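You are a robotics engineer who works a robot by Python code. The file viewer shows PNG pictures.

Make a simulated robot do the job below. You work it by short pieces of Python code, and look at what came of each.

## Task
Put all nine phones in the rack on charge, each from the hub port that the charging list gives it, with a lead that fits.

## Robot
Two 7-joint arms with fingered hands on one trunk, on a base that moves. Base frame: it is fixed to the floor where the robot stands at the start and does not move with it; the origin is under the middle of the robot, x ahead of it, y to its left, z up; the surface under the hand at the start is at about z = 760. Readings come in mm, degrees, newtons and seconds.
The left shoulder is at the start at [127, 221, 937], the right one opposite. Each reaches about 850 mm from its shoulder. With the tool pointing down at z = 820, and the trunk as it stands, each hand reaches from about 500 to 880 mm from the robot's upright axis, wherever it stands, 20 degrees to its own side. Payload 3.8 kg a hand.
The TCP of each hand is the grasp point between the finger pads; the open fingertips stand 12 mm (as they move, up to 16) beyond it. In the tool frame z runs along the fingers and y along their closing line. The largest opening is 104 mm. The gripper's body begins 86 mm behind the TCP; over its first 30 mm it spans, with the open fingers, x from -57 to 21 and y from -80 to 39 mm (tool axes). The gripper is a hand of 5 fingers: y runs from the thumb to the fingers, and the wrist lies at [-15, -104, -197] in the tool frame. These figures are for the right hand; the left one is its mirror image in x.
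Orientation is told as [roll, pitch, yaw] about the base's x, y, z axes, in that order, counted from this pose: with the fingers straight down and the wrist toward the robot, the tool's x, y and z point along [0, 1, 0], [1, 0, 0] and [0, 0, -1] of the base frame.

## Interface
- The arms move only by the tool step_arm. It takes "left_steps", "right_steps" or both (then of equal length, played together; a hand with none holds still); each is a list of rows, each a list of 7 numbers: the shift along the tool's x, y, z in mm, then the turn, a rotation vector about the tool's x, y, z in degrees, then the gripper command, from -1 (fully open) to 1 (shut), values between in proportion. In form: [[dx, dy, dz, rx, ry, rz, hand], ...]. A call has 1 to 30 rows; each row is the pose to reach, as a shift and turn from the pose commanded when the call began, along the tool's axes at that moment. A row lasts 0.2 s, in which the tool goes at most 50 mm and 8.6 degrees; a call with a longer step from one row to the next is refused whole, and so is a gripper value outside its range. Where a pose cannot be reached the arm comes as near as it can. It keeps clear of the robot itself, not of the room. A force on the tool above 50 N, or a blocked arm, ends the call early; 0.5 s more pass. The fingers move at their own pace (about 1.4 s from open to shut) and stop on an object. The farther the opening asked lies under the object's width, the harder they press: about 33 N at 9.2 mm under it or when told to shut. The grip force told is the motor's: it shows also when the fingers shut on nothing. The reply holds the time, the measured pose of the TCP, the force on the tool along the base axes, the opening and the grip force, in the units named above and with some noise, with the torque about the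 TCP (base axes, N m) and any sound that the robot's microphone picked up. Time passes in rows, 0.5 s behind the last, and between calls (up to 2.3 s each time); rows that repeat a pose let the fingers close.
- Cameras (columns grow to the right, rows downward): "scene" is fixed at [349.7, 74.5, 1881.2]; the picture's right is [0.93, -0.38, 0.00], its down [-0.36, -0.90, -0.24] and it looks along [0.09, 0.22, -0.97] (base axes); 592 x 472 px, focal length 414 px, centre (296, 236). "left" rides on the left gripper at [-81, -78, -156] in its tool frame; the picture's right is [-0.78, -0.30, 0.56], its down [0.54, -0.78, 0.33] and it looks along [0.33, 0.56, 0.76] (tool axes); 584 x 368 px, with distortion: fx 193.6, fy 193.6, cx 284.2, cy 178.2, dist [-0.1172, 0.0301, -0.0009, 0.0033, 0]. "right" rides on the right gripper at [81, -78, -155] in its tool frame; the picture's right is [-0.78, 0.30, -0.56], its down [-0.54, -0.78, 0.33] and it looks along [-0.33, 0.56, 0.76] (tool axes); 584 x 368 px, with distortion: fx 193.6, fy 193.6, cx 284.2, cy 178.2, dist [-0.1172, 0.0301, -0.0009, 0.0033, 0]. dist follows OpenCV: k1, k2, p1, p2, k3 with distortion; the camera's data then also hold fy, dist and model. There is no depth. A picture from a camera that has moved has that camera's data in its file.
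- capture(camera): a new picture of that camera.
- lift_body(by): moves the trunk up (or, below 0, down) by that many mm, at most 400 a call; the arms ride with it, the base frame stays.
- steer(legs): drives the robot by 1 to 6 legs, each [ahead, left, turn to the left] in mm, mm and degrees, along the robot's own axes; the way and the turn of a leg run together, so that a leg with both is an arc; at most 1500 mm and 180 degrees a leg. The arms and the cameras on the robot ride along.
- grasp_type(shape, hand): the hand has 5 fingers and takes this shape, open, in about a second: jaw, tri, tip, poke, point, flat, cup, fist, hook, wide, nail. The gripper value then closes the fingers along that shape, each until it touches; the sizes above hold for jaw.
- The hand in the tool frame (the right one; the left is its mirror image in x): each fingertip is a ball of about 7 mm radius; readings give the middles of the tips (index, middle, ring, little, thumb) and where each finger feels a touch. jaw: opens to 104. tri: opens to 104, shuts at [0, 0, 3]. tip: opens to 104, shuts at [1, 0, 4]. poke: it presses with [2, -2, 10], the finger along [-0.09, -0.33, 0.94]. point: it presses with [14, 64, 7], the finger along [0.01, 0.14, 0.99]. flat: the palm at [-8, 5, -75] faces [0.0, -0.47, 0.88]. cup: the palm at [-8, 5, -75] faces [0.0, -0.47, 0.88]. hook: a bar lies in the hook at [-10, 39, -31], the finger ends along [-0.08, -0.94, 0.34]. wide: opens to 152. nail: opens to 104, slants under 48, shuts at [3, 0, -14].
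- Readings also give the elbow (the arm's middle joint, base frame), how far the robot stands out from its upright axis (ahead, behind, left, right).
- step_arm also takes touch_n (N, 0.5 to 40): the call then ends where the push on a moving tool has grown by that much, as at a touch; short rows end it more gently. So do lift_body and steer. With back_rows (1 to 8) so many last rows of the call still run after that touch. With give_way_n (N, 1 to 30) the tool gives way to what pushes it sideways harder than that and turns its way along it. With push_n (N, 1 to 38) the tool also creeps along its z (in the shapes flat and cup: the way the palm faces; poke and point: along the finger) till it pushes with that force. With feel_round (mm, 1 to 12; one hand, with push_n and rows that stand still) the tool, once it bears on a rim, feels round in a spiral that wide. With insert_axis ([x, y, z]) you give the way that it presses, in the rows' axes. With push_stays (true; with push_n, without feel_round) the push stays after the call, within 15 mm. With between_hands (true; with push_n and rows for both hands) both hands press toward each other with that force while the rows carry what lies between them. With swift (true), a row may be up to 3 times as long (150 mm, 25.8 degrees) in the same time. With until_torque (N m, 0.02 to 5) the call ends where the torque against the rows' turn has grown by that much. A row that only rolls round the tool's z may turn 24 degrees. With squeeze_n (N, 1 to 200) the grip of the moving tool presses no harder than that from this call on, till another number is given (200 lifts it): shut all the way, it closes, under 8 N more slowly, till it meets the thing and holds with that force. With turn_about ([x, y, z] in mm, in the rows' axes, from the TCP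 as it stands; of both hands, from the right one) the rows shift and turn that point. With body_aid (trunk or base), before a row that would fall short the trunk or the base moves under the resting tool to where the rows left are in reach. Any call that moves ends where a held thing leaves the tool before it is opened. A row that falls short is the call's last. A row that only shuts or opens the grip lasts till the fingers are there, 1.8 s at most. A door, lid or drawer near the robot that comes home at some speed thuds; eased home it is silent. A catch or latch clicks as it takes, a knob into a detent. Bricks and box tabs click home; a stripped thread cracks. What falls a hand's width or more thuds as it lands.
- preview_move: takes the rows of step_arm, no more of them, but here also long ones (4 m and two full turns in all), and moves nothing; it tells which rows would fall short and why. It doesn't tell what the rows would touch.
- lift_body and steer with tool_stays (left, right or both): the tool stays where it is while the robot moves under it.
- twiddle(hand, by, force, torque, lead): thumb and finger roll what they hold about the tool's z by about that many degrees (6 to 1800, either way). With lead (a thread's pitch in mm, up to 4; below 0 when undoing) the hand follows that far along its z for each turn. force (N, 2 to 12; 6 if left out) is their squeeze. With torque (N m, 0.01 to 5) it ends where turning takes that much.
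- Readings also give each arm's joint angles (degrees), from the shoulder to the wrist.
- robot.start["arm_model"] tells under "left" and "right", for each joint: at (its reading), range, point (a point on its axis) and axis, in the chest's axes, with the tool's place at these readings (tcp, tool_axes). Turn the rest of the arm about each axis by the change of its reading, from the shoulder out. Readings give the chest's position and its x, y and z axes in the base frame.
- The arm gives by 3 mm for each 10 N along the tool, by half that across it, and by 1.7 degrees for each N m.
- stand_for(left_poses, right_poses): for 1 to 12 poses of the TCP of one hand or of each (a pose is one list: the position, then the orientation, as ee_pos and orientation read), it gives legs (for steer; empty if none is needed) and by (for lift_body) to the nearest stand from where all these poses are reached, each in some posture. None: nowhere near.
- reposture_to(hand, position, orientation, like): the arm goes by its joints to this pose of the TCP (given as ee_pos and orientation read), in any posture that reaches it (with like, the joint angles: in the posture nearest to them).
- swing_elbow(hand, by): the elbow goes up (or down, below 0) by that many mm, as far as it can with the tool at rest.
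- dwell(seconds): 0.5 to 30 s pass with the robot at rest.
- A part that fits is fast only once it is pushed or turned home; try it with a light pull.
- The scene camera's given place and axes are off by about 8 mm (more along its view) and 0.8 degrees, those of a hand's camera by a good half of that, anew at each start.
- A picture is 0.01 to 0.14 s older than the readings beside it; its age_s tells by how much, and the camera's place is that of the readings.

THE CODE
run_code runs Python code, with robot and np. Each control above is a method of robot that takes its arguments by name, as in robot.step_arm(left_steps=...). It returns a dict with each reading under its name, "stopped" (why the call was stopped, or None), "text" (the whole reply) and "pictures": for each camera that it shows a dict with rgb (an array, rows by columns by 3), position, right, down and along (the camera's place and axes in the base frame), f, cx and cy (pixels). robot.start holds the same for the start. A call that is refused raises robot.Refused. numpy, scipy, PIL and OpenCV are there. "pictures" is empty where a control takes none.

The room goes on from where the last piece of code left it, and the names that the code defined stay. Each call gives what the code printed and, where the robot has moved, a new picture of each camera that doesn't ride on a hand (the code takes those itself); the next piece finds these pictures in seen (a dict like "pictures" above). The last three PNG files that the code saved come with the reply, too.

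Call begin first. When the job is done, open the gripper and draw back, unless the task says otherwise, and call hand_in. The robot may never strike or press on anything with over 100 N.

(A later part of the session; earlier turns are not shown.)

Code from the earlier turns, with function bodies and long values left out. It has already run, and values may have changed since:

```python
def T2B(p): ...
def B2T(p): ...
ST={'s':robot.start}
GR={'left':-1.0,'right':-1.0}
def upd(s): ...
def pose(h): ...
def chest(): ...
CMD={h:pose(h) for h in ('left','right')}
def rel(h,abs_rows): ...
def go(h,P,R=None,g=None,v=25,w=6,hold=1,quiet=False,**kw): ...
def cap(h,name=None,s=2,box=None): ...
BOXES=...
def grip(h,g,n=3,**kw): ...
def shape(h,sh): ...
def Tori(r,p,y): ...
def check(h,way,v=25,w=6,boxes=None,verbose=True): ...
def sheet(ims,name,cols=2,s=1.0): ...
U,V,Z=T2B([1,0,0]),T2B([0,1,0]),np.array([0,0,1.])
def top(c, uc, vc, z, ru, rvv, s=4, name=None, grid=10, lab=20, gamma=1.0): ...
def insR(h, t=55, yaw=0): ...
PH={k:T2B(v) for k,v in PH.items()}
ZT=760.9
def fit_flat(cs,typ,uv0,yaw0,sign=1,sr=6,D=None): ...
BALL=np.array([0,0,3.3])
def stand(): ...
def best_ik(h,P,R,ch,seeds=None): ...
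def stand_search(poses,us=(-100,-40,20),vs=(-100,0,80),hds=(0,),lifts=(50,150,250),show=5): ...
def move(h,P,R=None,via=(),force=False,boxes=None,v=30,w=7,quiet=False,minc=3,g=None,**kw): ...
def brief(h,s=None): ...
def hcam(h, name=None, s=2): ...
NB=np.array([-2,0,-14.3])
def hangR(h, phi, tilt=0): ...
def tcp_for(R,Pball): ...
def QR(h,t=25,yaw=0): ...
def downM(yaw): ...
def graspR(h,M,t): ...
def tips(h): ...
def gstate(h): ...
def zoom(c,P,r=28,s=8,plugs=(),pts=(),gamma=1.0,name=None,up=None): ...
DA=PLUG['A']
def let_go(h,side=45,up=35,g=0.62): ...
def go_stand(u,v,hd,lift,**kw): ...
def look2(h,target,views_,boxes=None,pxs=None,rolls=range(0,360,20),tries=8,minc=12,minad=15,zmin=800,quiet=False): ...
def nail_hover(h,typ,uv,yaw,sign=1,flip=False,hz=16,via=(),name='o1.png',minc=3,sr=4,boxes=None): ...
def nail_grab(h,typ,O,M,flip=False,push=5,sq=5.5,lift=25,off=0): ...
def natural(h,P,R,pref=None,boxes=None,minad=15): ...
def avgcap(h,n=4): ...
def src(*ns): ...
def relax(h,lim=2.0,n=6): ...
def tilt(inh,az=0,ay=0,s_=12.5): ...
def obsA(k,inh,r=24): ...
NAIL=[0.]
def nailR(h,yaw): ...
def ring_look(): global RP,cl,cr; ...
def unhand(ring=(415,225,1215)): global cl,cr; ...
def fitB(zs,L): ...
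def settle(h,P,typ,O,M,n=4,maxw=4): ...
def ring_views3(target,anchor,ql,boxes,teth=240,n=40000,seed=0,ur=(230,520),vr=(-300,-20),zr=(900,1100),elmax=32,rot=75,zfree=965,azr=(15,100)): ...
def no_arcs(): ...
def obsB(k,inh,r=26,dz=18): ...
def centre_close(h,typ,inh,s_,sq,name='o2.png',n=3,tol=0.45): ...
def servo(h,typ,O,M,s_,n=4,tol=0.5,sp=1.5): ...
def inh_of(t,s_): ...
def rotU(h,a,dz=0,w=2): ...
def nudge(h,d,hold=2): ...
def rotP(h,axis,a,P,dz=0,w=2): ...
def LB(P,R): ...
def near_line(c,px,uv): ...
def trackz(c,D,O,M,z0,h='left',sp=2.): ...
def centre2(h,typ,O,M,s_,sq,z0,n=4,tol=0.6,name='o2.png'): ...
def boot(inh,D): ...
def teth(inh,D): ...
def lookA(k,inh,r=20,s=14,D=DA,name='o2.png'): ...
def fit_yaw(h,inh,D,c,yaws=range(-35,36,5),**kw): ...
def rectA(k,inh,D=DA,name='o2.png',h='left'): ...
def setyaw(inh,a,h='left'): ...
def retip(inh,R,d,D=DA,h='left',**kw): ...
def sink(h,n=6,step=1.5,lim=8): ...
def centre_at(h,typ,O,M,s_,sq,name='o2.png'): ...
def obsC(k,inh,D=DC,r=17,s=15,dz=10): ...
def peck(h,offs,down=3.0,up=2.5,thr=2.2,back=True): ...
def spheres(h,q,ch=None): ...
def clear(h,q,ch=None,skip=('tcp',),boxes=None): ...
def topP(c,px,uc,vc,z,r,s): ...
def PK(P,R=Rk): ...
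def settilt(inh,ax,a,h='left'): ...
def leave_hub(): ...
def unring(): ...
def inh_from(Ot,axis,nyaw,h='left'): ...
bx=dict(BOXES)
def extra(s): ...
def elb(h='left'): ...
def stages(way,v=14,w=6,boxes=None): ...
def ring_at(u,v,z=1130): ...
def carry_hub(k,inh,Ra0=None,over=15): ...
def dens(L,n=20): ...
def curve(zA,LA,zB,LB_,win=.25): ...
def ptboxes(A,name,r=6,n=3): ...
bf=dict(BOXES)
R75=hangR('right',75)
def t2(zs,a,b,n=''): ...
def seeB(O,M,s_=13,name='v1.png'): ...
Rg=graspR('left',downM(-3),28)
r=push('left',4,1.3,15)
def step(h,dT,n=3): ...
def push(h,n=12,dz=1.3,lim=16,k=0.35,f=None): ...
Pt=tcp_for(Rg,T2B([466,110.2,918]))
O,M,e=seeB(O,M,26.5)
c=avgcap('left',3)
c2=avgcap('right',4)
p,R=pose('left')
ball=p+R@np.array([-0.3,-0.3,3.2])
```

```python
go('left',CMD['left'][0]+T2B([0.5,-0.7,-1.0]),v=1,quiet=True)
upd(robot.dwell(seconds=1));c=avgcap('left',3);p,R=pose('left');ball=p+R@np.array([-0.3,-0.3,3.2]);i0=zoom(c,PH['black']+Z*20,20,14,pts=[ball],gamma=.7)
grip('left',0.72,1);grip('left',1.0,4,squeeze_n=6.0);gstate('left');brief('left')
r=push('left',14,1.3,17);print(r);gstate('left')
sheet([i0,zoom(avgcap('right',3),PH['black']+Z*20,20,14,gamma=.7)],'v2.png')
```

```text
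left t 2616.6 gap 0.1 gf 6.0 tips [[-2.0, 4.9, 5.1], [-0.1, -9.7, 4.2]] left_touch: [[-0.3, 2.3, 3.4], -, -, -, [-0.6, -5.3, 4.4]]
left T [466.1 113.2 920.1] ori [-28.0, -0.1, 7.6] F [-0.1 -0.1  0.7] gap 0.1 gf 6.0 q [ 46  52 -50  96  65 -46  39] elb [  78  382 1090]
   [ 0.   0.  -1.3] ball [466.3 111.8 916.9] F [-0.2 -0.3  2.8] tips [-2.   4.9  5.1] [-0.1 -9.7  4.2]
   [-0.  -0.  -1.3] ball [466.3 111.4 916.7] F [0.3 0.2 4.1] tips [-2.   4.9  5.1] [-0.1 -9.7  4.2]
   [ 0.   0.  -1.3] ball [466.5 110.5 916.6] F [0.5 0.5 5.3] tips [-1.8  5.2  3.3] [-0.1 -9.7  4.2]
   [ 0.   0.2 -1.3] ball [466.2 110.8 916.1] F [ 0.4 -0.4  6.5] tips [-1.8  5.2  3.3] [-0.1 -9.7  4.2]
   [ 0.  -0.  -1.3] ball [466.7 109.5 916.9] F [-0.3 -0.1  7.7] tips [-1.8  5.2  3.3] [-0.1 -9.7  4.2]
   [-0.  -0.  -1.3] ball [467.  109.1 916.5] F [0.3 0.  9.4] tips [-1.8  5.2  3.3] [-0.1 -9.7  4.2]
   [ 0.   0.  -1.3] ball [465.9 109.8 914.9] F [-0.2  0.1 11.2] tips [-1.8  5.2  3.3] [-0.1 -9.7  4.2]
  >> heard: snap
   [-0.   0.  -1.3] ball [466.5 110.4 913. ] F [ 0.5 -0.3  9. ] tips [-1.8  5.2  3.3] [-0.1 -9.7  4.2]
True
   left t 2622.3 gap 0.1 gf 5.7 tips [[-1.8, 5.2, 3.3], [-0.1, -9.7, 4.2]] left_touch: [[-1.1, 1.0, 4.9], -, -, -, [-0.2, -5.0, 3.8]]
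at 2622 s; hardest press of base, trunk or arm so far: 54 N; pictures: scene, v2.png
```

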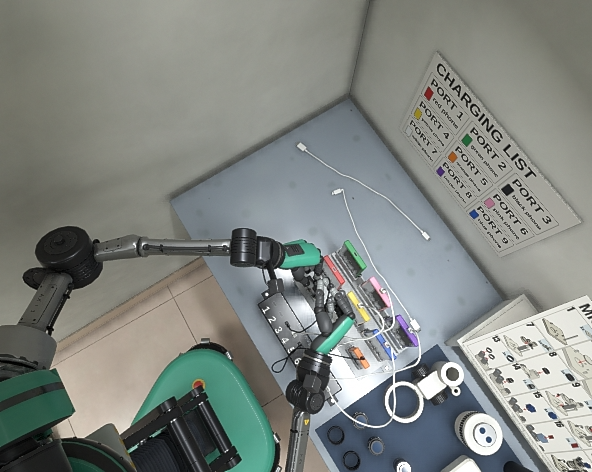

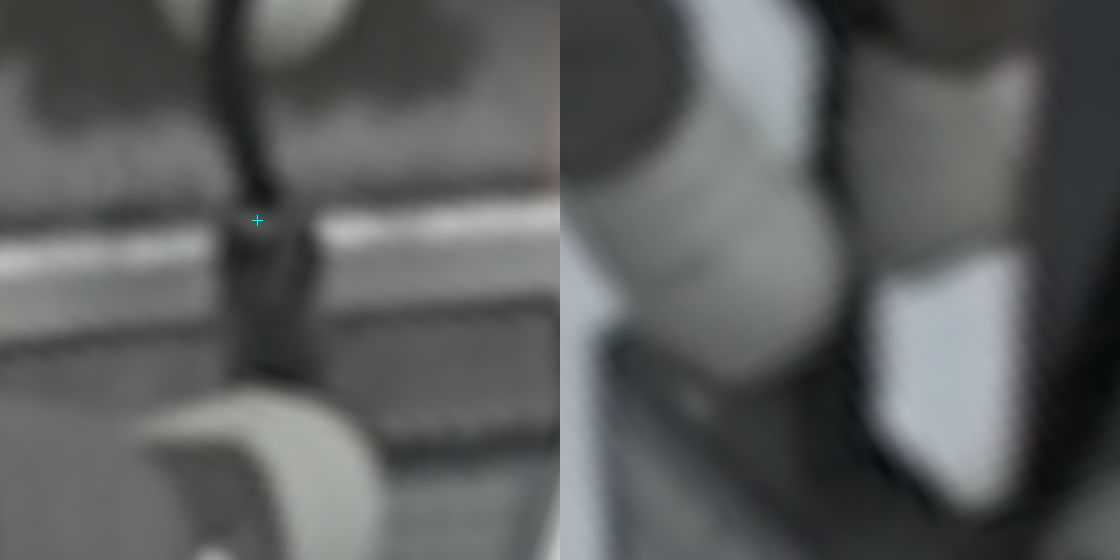

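```python
relax('left');let_go('left',side=45,up=25)
move('left',T2B([372,288,1000]),QR('left',25,-15),boxes=bf)
bf['blackplug']=([462,104,885],[472,116,915])
R60=hangR('right',60)
way=[(T2B([420,45,1020]),R75),(T2B([375,10,1005]),hangR('right',65))]
move('right',T2B([340,-5,970]),R60,via=way,boxes=bf,v=8,w=3,touch_n=4)
upd(robot.dwell(seconds=1));c=hcam('left','v1.png')
```

```text
relaxed F [ 0.2 -0.1  1.6]
left T [466.9 156.8 939.2] ori [-28.1, -0.1, 7.6] F [ 0.3 -1.   0.9] gap 21.7 gf 0.0 q [ 46  57 -47  95  73 -47  32] elb [  65  398 1108]
left T [ 370.5  288.6 1001. ] ori [-24.6, 0.0, -4.2] F [ 0.  -0.4  0.3] gap 21.7 gf 0.0 q [ 33  87 -35 101 114 -49  -5] elb [ -32  453 1208]
right T [339.8  -4.2 968.7] ori [89.9, -0.1, -19.7] F [-0.3  0.2  0.3] gap 0.1 gf 3.0 q [-11  10 -34 116 -56 -14 145] elb [-120 -313  940]
at 2639 s; hardest press of base, trunk or arm so far: 54 N; pictures: scene, v1.png
```

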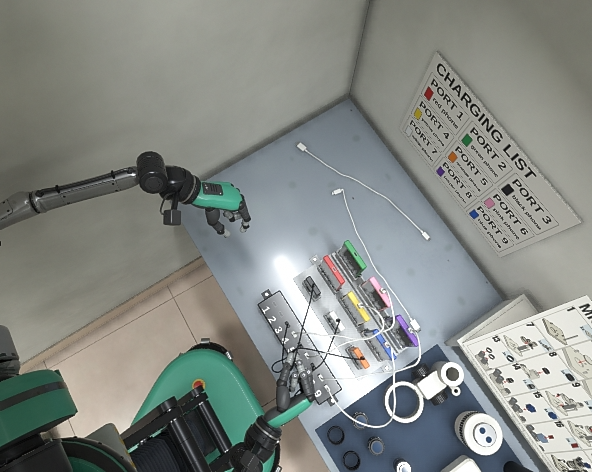

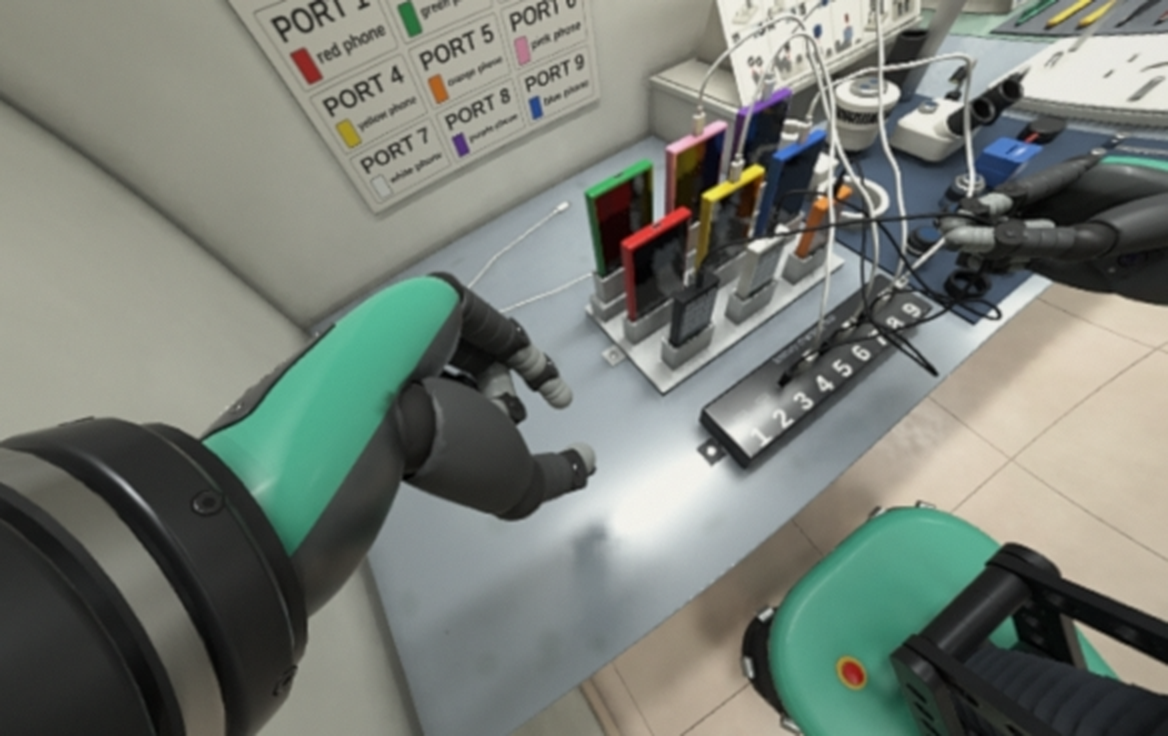

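```python
go('right',CMD['right'][0]+T2B([6,10,-12]),v=5,quiet=True);grip('right',0.0,3)
p,R=CMD['right'];move('right',p-R[:,2]*45,v=6,touch_n=3,boxes=bf)
upd(robot.dwell(seconds=1));c=hcam('left');c2=hcam('right','v2.png');zoom(c,T2B([370,20,900]),140,3.5,gamma=.7,name='v1.png')
```

```text
NOT MOVED
  check 8 rows ikerr 0.0 margin 25 (-2, 'h1-loop7') arm 244 q [-17.  11. -29. 119. -58.  -9. 147.] | every row is in reach
at 2643 s; hardest press of base, trunk or arm so far: 54 N; pictures: scene, v2.png, v1.png
```

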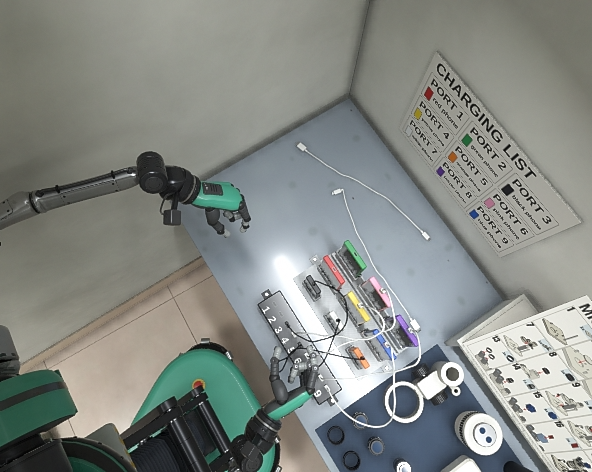

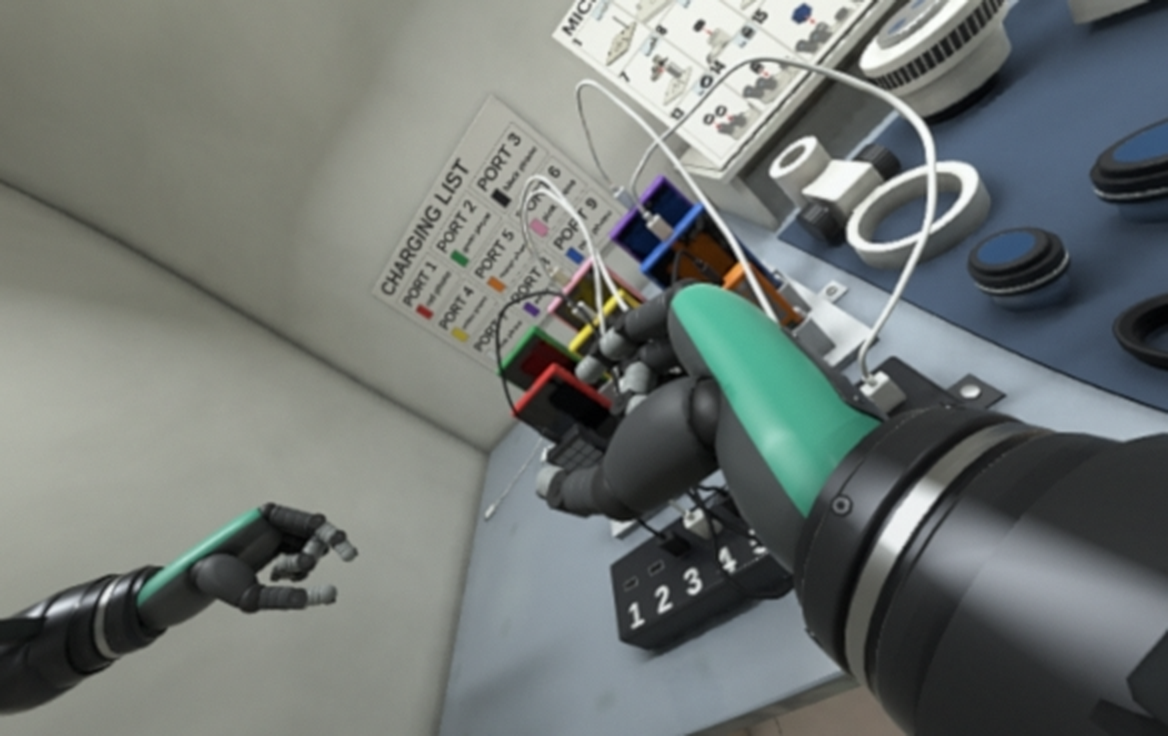

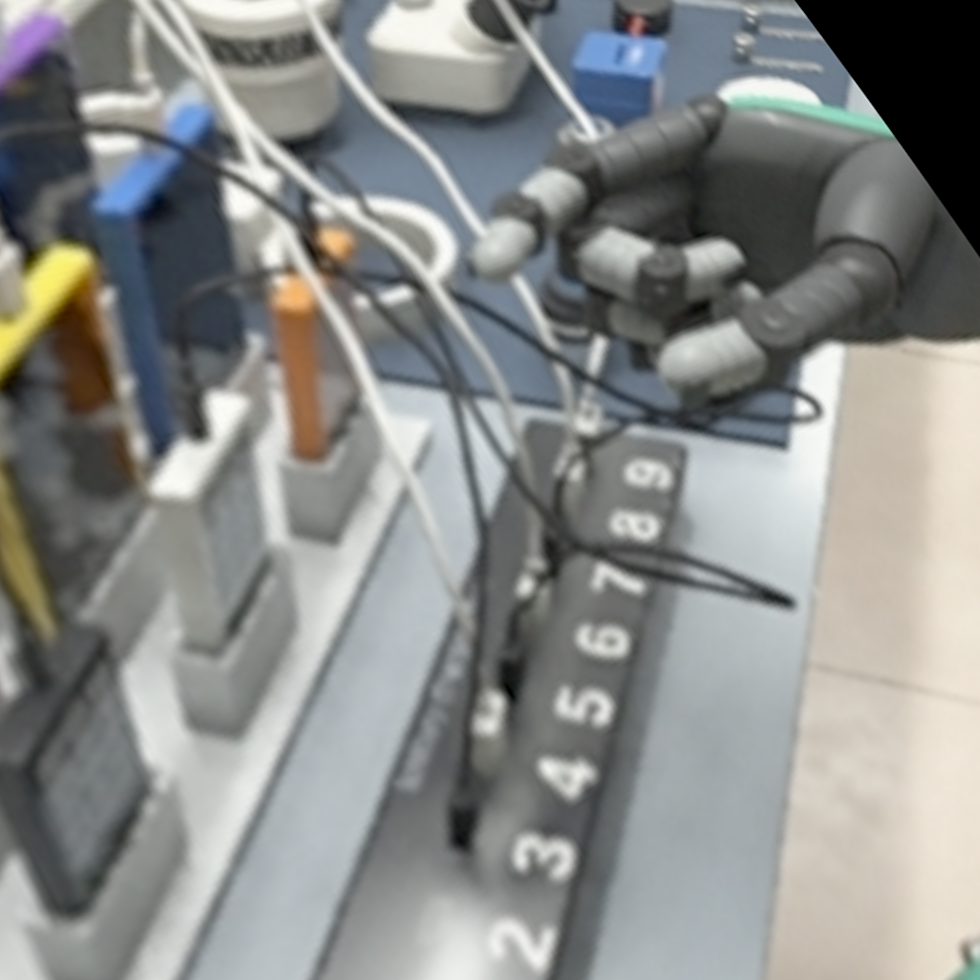

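```python
p,R=CMD['right'];go('right',p-R[:,2]*20+Z*25,v=6,touch_n=3,quiet=True)
move('right',T2B([330,-110,1130]),hangR('right',55),boxes=bf,v=15)
cS=cap('scene');c=hcam('left')
zs=[zoom(c,T2B([450,50,940]),130,2.8,gamma=.7),zoom(cS,T2B([450,50,940]),130,2.8,gamma=.7)];sheet(zs,'v1.png')
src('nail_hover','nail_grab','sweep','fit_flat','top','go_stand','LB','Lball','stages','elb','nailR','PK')
```

```text
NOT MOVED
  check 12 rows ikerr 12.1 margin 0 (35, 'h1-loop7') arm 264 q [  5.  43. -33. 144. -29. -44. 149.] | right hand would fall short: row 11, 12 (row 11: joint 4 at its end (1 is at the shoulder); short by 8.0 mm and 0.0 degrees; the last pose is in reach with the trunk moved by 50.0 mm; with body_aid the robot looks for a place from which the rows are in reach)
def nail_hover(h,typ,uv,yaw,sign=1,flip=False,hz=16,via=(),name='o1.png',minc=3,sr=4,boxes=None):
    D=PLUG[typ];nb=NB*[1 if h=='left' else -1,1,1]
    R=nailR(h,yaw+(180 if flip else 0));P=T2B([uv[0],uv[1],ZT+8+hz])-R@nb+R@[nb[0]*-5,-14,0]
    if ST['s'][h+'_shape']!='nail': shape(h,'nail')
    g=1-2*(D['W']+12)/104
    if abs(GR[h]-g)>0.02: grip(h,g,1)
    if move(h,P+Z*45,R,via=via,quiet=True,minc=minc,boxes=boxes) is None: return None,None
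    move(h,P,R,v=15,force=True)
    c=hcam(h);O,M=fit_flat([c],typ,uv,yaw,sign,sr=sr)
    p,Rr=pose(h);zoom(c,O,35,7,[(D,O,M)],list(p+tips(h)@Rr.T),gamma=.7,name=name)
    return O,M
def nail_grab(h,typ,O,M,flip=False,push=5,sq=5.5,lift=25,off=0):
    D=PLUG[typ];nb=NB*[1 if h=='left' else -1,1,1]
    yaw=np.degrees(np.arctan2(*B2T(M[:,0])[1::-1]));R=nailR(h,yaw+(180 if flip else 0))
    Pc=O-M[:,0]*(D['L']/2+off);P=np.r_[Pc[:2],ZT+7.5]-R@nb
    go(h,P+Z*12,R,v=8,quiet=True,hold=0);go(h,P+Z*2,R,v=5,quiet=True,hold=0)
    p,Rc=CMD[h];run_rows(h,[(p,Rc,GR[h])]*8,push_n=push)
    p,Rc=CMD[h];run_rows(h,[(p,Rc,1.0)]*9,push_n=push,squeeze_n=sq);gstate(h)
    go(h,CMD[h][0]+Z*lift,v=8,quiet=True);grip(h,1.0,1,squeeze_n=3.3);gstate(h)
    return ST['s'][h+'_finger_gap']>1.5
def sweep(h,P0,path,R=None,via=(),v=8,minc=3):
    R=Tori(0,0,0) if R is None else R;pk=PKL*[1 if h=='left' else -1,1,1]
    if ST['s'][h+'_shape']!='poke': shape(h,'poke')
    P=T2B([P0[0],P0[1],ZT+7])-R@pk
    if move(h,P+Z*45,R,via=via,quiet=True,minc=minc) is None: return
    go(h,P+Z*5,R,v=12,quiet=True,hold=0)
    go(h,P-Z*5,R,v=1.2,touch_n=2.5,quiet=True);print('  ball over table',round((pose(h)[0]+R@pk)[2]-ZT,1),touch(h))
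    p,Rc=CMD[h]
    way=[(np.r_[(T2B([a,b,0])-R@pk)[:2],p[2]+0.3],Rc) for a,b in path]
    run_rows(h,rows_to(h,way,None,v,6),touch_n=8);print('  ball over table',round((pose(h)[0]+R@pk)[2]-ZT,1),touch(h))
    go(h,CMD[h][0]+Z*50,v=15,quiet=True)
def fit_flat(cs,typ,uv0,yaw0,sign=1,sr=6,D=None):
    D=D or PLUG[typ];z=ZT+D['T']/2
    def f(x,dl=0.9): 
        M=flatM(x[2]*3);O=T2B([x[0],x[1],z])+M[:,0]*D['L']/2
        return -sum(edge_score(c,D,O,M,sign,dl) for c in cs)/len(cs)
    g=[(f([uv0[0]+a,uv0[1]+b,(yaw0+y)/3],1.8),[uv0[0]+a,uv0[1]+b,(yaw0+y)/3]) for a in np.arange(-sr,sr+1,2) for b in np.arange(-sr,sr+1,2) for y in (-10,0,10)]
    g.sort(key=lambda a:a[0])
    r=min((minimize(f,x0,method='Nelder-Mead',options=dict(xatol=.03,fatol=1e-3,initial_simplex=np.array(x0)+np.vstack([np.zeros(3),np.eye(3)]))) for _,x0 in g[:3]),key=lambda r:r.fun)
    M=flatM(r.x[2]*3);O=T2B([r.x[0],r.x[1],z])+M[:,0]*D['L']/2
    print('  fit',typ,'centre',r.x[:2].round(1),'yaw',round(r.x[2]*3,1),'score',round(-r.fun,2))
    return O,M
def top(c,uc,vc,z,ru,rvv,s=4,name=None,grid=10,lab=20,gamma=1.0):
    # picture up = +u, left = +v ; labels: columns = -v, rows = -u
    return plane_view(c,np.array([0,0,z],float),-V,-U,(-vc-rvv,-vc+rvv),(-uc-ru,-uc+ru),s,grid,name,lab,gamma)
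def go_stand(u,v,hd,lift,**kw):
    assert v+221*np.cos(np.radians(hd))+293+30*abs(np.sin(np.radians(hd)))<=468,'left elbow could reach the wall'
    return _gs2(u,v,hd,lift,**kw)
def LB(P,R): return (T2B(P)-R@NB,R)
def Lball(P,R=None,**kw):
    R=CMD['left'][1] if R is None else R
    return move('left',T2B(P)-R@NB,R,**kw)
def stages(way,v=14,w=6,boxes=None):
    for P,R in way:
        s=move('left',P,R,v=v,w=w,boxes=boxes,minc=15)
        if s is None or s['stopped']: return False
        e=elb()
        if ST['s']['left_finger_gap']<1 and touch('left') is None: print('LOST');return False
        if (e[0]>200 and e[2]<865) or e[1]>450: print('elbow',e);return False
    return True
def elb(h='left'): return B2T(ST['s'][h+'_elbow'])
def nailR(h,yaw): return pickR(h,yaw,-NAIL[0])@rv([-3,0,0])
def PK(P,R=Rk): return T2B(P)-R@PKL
at 2645 s; hardest press of base, trunk or arm so far: 54 N; pictures: scene, v1.png
```

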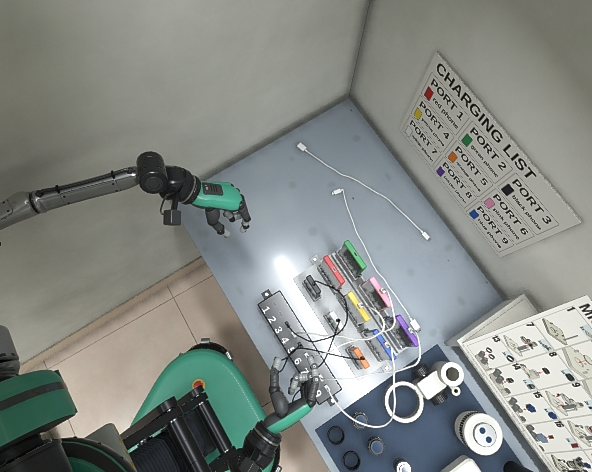

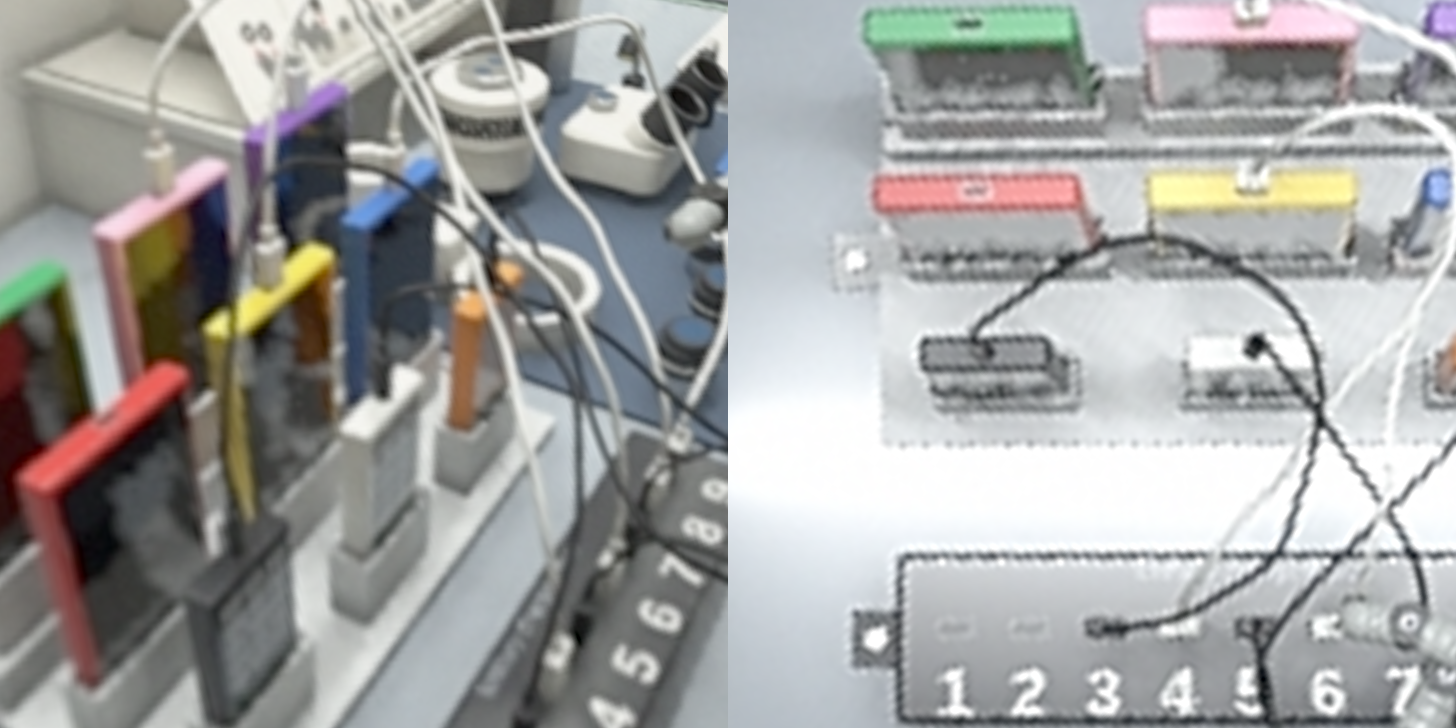

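```python
a3=curve(zs[1],[(248,335),(285,300),(340,260),(410,238),(480,252),(540,290),(580,345),(594,410),(575,490),(540,565),(460,615)],zs[0],[(232,510),(228,400),(232,290),(250,200),(290,162),(350,163),(420,190),(480,250),(530,320),(570,400),(580,500),(560,600),(530,700)],win=.3)
a3=np.vstack([[467,110,914],B2T(a3[1:])+[0,14,0],[366,70,830]]);bf.update(ptboxes(a3,'a3_'))
bx['arc3']=([400,-10,860],[500,115,1030]);bx['blackplug']=bf['blackplug'];BOXES['blackplug']=bf['blackplug']
move('right',T2B([430,-300,1420]),hangR('right',35),via=[(T2B([370,-60,1120]),hangR('right',60)),(T2B([420,-150,1250]),hangR('right',50))],boxes=bf)
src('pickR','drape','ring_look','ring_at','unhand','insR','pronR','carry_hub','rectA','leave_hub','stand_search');print(NAIL,NB)
```

```text
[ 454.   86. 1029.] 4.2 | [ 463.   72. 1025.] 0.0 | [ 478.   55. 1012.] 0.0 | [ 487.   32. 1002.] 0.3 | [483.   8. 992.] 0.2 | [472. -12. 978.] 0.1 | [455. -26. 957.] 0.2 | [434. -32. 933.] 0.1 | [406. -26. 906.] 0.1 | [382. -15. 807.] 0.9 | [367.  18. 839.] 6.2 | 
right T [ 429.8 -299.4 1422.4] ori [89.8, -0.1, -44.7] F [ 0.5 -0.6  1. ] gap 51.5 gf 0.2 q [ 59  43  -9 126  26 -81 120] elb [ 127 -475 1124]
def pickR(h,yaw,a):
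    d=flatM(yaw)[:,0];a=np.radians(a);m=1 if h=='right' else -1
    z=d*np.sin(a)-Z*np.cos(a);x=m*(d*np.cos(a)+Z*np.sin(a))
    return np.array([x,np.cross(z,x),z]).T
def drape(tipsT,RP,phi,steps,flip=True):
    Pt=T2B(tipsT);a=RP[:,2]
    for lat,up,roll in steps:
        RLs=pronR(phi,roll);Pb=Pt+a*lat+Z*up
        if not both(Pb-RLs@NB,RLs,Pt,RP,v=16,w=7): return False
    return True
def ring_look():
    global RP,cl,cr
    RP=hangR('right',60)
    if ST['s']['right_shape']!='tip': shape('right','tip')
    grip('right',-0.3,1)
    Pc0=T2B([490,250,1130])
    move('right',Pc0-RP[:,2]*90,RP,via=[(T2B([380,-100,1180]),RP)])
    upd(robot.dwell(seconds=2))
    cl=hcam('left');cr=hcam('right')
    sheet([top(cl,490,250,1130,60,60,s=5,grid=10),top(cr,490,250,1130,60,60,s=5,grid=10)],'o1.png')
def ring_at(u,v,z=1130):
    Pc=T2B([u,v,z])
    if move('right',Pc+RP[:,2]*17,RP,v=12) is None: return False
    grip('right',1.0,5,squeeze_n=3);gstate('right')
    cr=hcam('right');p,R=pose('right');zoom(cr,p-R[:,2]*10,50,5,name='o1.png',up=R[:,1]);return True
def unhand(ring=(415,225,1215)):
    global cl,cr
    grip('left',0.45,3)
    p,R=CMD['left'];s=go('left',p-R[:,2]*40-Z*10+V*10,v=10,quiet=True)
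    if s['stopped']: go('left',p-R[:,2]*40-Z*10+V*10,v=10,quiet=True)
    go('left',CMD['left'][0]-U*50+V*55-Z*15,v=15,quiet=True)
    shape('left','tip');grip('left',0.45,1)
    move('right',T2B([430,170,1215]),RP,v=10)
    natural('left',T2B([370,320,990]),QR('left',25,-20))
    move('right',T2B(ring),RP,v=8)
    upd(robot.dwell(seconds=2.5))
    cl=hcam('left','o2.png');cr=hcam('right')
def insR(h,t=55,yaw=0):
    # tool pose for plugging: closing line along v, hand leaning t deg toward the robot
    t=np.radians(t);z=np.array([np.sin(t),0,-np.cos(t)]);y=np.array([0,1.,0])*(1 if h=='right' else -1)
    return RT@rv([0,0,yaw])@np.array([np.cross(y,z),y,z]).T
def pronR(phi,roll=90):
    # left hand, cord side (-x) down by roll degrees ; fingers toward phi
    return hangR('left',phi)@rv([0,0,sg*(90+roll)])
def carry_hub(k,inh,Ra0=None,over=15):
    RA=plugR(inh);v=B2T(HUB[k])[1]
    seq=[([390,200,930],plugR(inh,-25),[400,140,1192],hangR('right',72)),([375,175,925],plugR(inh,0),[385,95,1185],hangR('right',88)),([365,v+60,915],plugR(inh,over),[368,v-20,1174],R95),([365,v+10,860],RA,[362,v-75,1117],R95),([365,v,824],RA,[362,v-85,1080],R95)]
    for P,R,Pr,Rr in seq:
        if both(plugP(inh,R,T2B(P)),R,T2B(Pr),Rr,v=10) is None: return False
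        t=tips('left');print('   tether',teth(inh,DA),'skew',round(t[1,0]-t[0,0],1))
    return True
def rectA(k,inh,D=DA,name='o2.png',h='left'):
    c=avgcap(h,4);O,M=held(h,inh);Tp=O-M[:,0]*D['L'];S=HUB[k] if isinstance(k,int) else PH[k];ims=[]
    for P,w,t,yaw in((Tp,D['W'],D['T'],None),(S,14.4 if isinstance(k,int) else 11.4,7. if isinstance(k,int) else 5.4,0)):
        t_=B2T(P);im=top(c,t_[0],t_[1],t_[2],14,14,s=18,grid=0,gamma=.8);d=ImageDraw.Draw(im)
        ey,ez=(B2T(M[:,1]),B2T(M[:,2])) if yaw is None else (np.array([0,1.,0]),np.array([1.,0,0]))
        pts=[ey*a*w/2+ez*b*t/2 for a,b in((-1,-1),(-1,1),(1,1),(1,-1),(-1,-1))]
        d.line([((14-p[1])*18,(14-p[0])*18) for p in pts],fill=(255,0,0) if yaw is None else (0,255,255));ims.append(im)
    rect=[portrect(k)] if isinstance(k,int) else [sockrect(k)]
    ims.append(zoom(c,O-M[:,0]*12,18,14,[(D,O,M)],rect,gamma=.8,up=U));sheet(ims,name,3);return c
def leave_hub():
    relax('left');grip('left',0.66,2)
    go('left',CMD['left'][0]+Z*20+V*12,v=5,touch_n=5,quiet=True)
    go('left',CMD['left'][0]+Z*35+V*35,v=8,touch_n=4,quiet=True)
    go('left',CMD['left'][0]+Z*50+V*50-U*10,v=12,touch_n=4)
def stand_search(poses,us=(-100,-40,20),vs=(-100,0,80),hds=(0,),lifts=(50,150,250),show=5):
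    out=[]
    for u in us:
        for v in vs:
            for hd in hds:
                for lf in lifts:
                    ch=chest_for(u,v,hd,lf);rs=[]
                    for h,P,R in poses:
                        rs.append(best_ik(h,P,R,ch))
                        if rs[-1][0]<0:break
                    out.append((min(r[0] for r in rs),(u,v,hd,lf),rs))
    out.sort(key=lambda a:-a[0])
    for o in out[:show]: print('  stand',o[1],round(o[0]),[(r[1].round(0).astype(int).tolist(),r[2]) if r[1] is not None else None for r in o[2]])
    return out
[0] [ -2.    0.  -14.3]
at 2650 s; hardest press of base, trunk or arm so far: 54 N; pictures: scene
```

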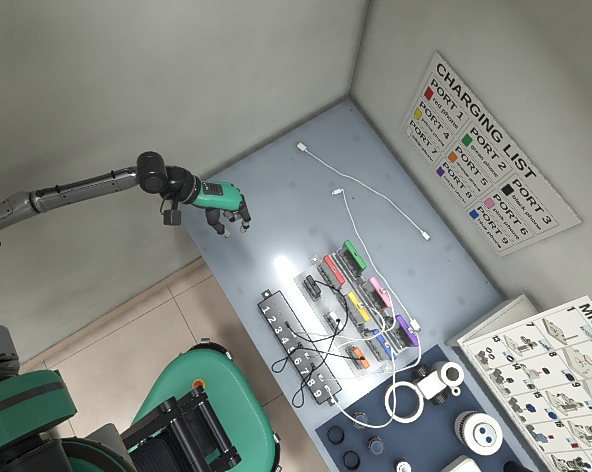

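```python
NAIL[0]=10
R=nailR('left',103+180);P=T2B([671,479,ZT+8])-R@NB
print(B2T(R.T).round(2))
out=stand_search([('left',P,R),('left',P+Z*70,R)],us=(-98,-60,-20,22),vs=(-54,),lifts=(55,100,150,250),show=10)
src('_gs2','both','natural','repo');print(stand())
```

```text
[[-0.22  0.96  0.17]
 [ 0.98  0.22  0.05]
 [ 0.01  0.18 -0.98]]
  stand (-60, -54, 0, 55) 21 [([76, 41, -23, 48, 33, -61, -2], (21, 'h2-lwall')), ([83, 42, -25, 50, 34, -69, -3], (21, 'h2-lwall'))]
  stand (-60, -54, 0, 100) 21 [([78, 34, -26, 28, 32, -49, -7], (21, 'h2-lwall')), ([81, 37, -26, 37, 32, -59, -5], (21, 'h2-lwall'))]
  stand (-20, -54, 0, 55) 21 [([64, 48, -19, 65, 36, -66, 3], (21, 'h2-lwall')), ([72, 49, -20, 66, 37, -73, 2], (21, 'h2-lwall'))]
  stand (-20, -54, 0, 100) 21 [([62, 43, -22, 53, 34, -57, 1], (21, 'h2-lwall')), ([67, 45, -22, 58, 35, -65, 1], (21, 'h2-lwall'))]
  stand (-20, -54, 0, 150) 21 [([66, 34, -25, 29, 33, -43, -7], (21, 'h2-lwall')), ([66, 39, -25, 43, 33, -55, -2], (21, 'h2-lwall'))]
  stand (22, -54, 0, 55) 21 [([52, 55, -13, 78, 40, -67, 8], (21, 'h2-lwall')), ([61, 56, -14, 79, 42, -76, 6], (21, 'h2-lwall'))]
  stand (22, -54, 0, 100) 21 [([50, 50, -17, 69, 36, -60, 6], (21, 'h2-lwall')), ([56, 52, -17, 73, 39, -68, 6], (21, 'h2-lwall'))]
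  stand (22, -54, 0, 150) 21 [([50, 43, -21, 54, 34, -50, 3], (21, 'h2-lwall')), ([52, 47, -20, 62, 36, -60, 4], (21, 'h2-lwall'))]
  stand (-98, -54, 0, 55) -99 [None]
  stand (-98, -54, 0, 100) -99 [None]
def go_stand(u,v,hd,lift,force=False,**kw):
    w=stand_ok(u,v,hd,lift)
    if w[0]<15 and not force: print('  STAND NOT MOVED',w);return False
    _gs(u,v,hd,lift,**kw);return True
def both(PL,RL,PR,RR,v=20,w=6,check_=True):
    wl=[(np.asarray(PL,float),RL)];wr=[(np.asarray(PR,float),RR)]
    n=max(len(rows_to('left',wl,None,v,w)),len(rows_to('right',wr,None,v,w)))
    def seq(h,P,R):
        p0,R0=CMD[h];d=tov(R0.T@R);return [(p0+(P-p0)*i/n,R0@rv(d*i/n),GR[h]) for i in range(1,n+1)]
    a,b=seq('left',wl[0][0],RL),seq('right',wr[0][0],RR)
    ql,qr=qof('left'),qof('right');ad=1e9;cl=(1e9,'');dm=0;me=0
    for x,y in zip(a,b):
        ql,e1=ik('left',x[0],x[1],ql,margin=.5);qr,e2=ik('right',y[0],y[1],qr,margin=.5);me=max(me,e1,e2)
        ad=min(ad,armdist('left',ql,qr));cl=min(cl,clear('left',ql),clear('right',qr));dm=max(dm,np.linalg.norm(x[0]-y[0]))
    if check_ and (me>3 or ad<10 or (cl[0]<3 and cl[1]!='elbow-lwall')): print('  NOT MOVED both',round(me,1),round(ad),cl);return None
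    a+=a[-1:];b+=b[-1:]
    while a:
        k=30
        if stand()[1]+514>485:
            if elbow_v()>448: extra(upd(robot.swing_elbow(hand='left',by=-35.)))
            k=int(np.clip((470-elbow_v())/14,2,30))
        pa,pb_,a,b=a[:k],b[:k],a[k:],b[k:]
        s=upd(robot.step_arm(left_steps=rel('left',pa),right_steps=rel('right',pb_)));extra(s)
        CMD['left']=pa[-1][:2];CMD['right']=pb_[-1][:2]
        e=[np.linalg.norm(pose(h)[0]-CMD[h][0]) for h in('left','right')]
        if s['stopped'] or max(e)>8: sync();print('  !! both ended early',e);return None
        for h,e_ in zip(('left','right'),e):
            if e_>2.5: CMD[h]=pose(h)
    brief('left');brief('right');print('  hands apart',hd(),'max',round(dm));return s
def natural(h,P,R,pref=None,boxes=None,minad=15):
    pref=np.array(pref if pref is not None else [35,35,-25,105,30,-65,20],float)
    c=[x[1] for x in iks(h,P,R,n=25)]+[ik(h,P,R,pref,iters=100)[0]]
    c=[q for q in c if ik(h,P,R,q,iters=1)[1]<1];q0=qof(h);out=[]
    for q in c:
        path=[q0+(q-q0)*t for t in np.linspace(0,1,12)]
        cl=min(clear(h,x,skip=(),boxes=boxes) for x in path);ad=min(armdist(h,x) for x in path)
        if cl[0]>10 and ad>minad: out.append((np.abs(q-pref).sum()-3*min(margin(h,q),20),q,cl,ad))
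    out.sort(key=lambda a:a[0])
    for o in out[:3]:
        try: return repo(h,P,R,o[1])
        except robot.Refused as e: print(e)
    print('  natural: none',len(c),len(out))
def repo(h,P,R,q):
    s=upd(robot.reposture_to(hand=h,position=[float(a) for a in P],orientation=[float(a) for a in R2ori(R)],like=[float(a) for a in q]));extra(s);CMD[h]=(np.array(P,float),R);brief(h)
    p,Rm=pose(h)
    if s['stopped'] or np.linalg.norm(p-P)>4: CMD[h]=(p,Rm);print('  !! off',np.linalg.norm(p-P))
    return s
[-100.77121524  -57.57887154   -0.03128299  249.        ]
at 2650 s; hardest press of base, trunk or arm so far: 54 N; pictures: none, as the robot has not moved
```

```python
s=natural('left',T2B([470,310,1180]),Tori(0,-25,0))
if s is not None:
    print(go_stand(22,-54,0,120));print(stand(),elb());brief('left');brief('right')
    shape('left','nail')
    c=look2('left',T2B([671,479,ZT]),[(20,70,190),(30,65,200),(10,70,220),(40,60,220)],minc=20)
    if c: top(c,671,455,ZT+4,60,70,s=6,name='v1.png',gamma=.9);print(elb())
```

```text
left T [ 470.6  310.5 1179.3] ori [-0.1, -24.8, 10.5] F [ 0.1 -0.5 -0.2] gap 21.7 gf 0.0 q [ 48  74 -23 110  58 -59  30] elb [  14  441 1181]
  stand now [ 23.3 -52.9   0.2 121. ] [596.0, 358.0, 579.0, 376.0] [66.4, -41.4, 1095.7]
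True
[ 23.32970553 -52.90193895   0.15774404 121.        ] [ 143.99116894  455.8936754  1046.8       ]
left T [ 591.   315.  1053.7] ori [0.0, -25.1, 10.6] F [0.6 1.1 0.4] gap 21.7 gf 0.0 q [ 34  79   1 118  61 -61  32] elb [ 144  456 1047]
right T [ 551.4 -293.1 1294.9] ori [89.8, 0.1, -44.4] F [-0.3 -0.3 -0.3] gap 51.5 gf 0.0 q [ 68  18   4 132  15 -97  99] elb [ 344 -366  956]
left T [787.3 464.2 880.9] ori [50.0, 18.5, -56.3] F [-0.4 -0.1  0.3] gap 91.2 gf 0.1 q [  83   38  -34   30   70  -56 -117] elb [ 328  335 1028]
   view (20, 70, 190, (480, 120))
[ 327.82514259  335.47619273 1028.4       ]
at 2662 s; hardest press of base, trunk or arm so far: 54 N; pictures: scene, v1.png
```

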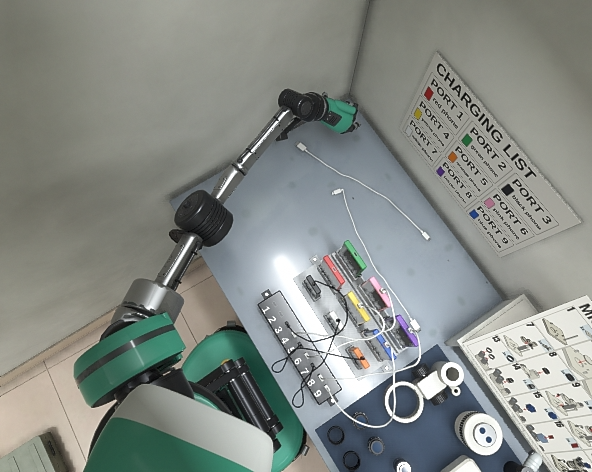

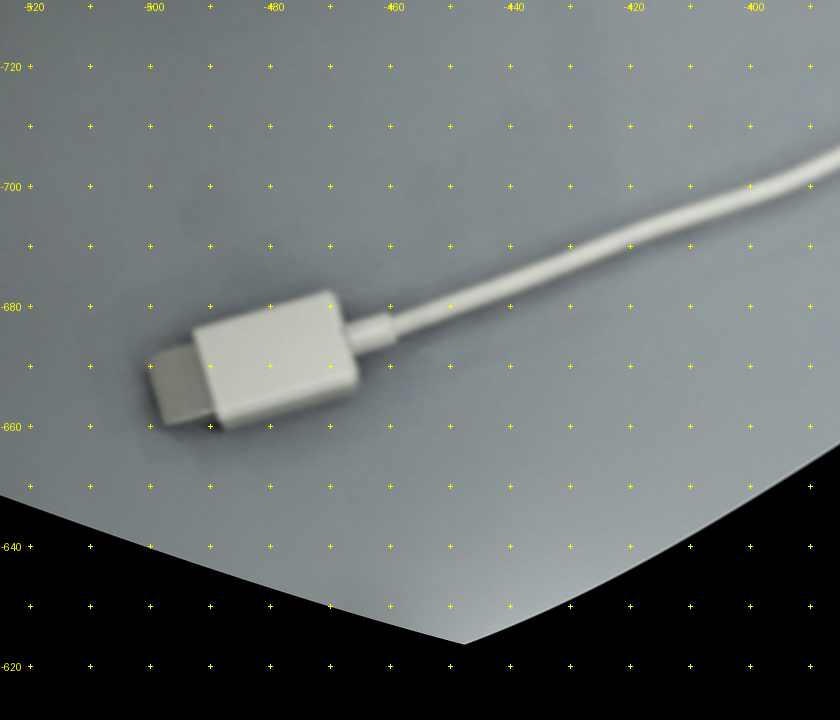

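```python
O,M=fit_flat([c],'A',(671,478.5),106,1,sr=4)
uv=B2T(O-M[:,0]*DA['L']/2)[:2];yaw=np.degrees(np.arctan2(*B2T(M[:,0])[1::-1]))
O,M=nail_hover('left','A',uv,yaw,flip=True,via=[(T2B([730,430,900]),Tori(25,10,-25))],name='v1.png');print(elb())
```

```text
fit A centre [670.8 478.7] yaw 105.7 score 4.48
left T [653.2 488.4 771.3] ori [10.2, -3.0, 25.4] F [-1.   0.3  0. ] gap 27.7 gf 0.0 q [ 50  57 -30  70  41 -55  16] elb [220 406 963]
  fit A centre [669.1 477.9] yaw 104.0 score 3.88
[220.41019649 405.62567138 963.2       ]
at 2670 s; hardest press of base, trunk or arm so far: 54 N; pictures: scene, v1.png
```

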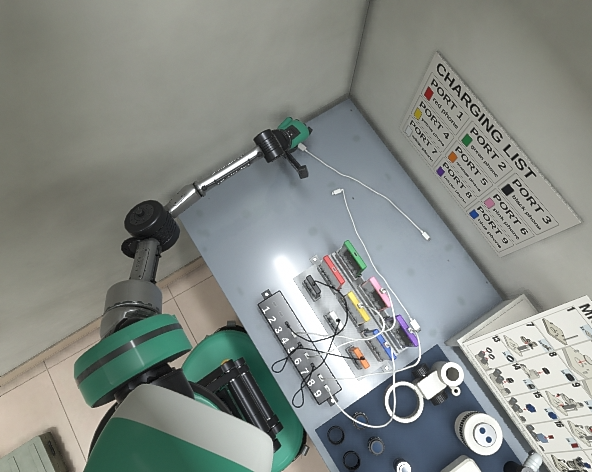

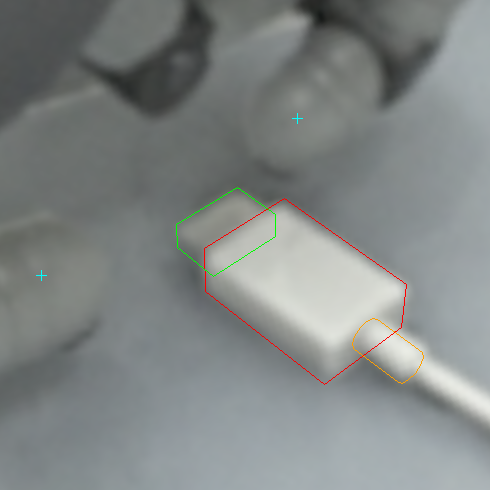

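```python
ok=nail_grab('left','A',O,M,flip=True);print(ok,elb())
c=hcam('left');p,R=pose('left');zoom(c,p+R@NB,35,8,gamma=.8,name='v1.png')
```

```text
left t 2676.7 gap 11.8 gf 5.6 tips [[-2.6, 12.2, -14.3], [-2.9, -14.2, -15.6]] left_touch: [[-3.3, 7.7, -10.7], -, -, -, [-2.8, -11.0, -10.0]]
   left t 2678.3 gap 11.4 gf 2.7 tips [[-3.0, 11.9, -12.5], [-2.2, -14.8, -15.9]] left_touch: [[-1.2, 6.1, -8.9], -, -, -, [-0.8, -8.5, -12.2]]
True [235.19383335 392.10516543 962.7       ]
at 2678 s; hardest press of base, trunk or arm so far: 54 N; pictures: scene, v1.png
```

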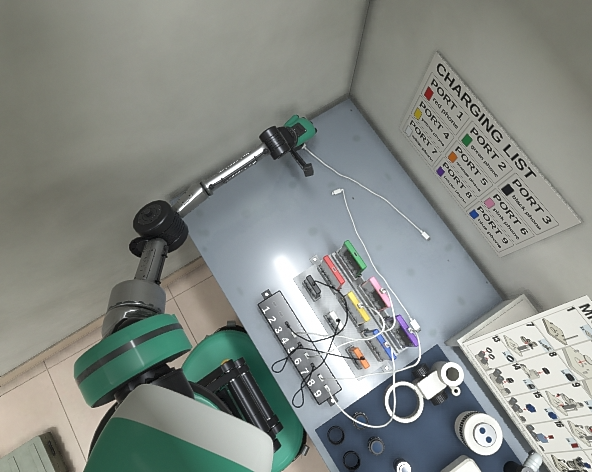

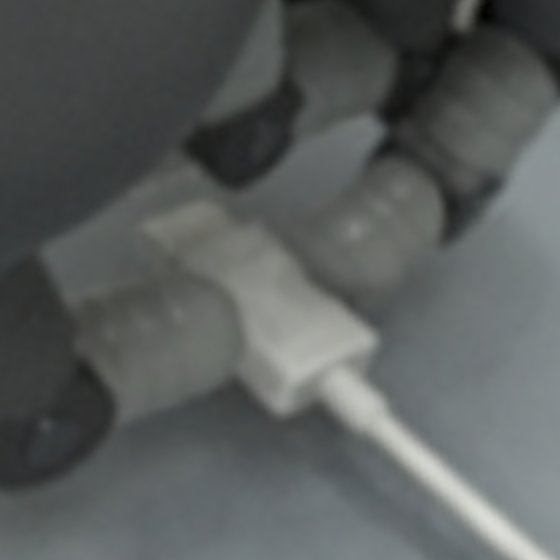

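```python
way=[LB([690,410,900],insR('left',20,95)),LB([720,350,1030],insR('left',35,70)),LB([730,320,1150],insR('left',50,40)),LB([720,320,1230],insR('left',70,20))]
for P,R in way:
    q,e=best_ik('left',P,R,chest())[1],0
    print(None if q is None else q.round(0))
check('left',way)
ok=stages(way[:2]);print(ok,elb());c=hcam('left','v1.png')
```

```text
[ 64.  46. -28.  75.  31. -77.   4.]
[ 80.  43. -34.  77.  35. -80. -21.]
[ 89.  42. -30.  75.  51. -76. -56.]
[ 89.  46. -22.  77.  67. -67. -85.]
  check 23 rows ikerr 0.0 margin 37 (35, 'h2-lwall') arm 429 q [ 91.  49. -29.  77.  71. -64. -83.] | every row is in reach
left T [691.  418.3 887. ] ori [19.7, 0.2, 15.4] F [1.4 0.5 0. ] gap 11.3 gf 3.5 q [ 68  50 -35  74  36 -75   6] elb [273 381 990]
left T [ 723.1  358.  1021.1] ori [35.0, 0.1, -9.5] F [ 0.4  0.  -0.6] gap 10.6 gf 2.9 q [ 82  45 -39  77  39 -78 -19] elb [ 306  366 1037]
True [ 306.19381117  365.82640692 1037.4       ]
at 2684 s; hardest press of base, trunk or arm so far: 54 N; pictures: scene, v1.png
```

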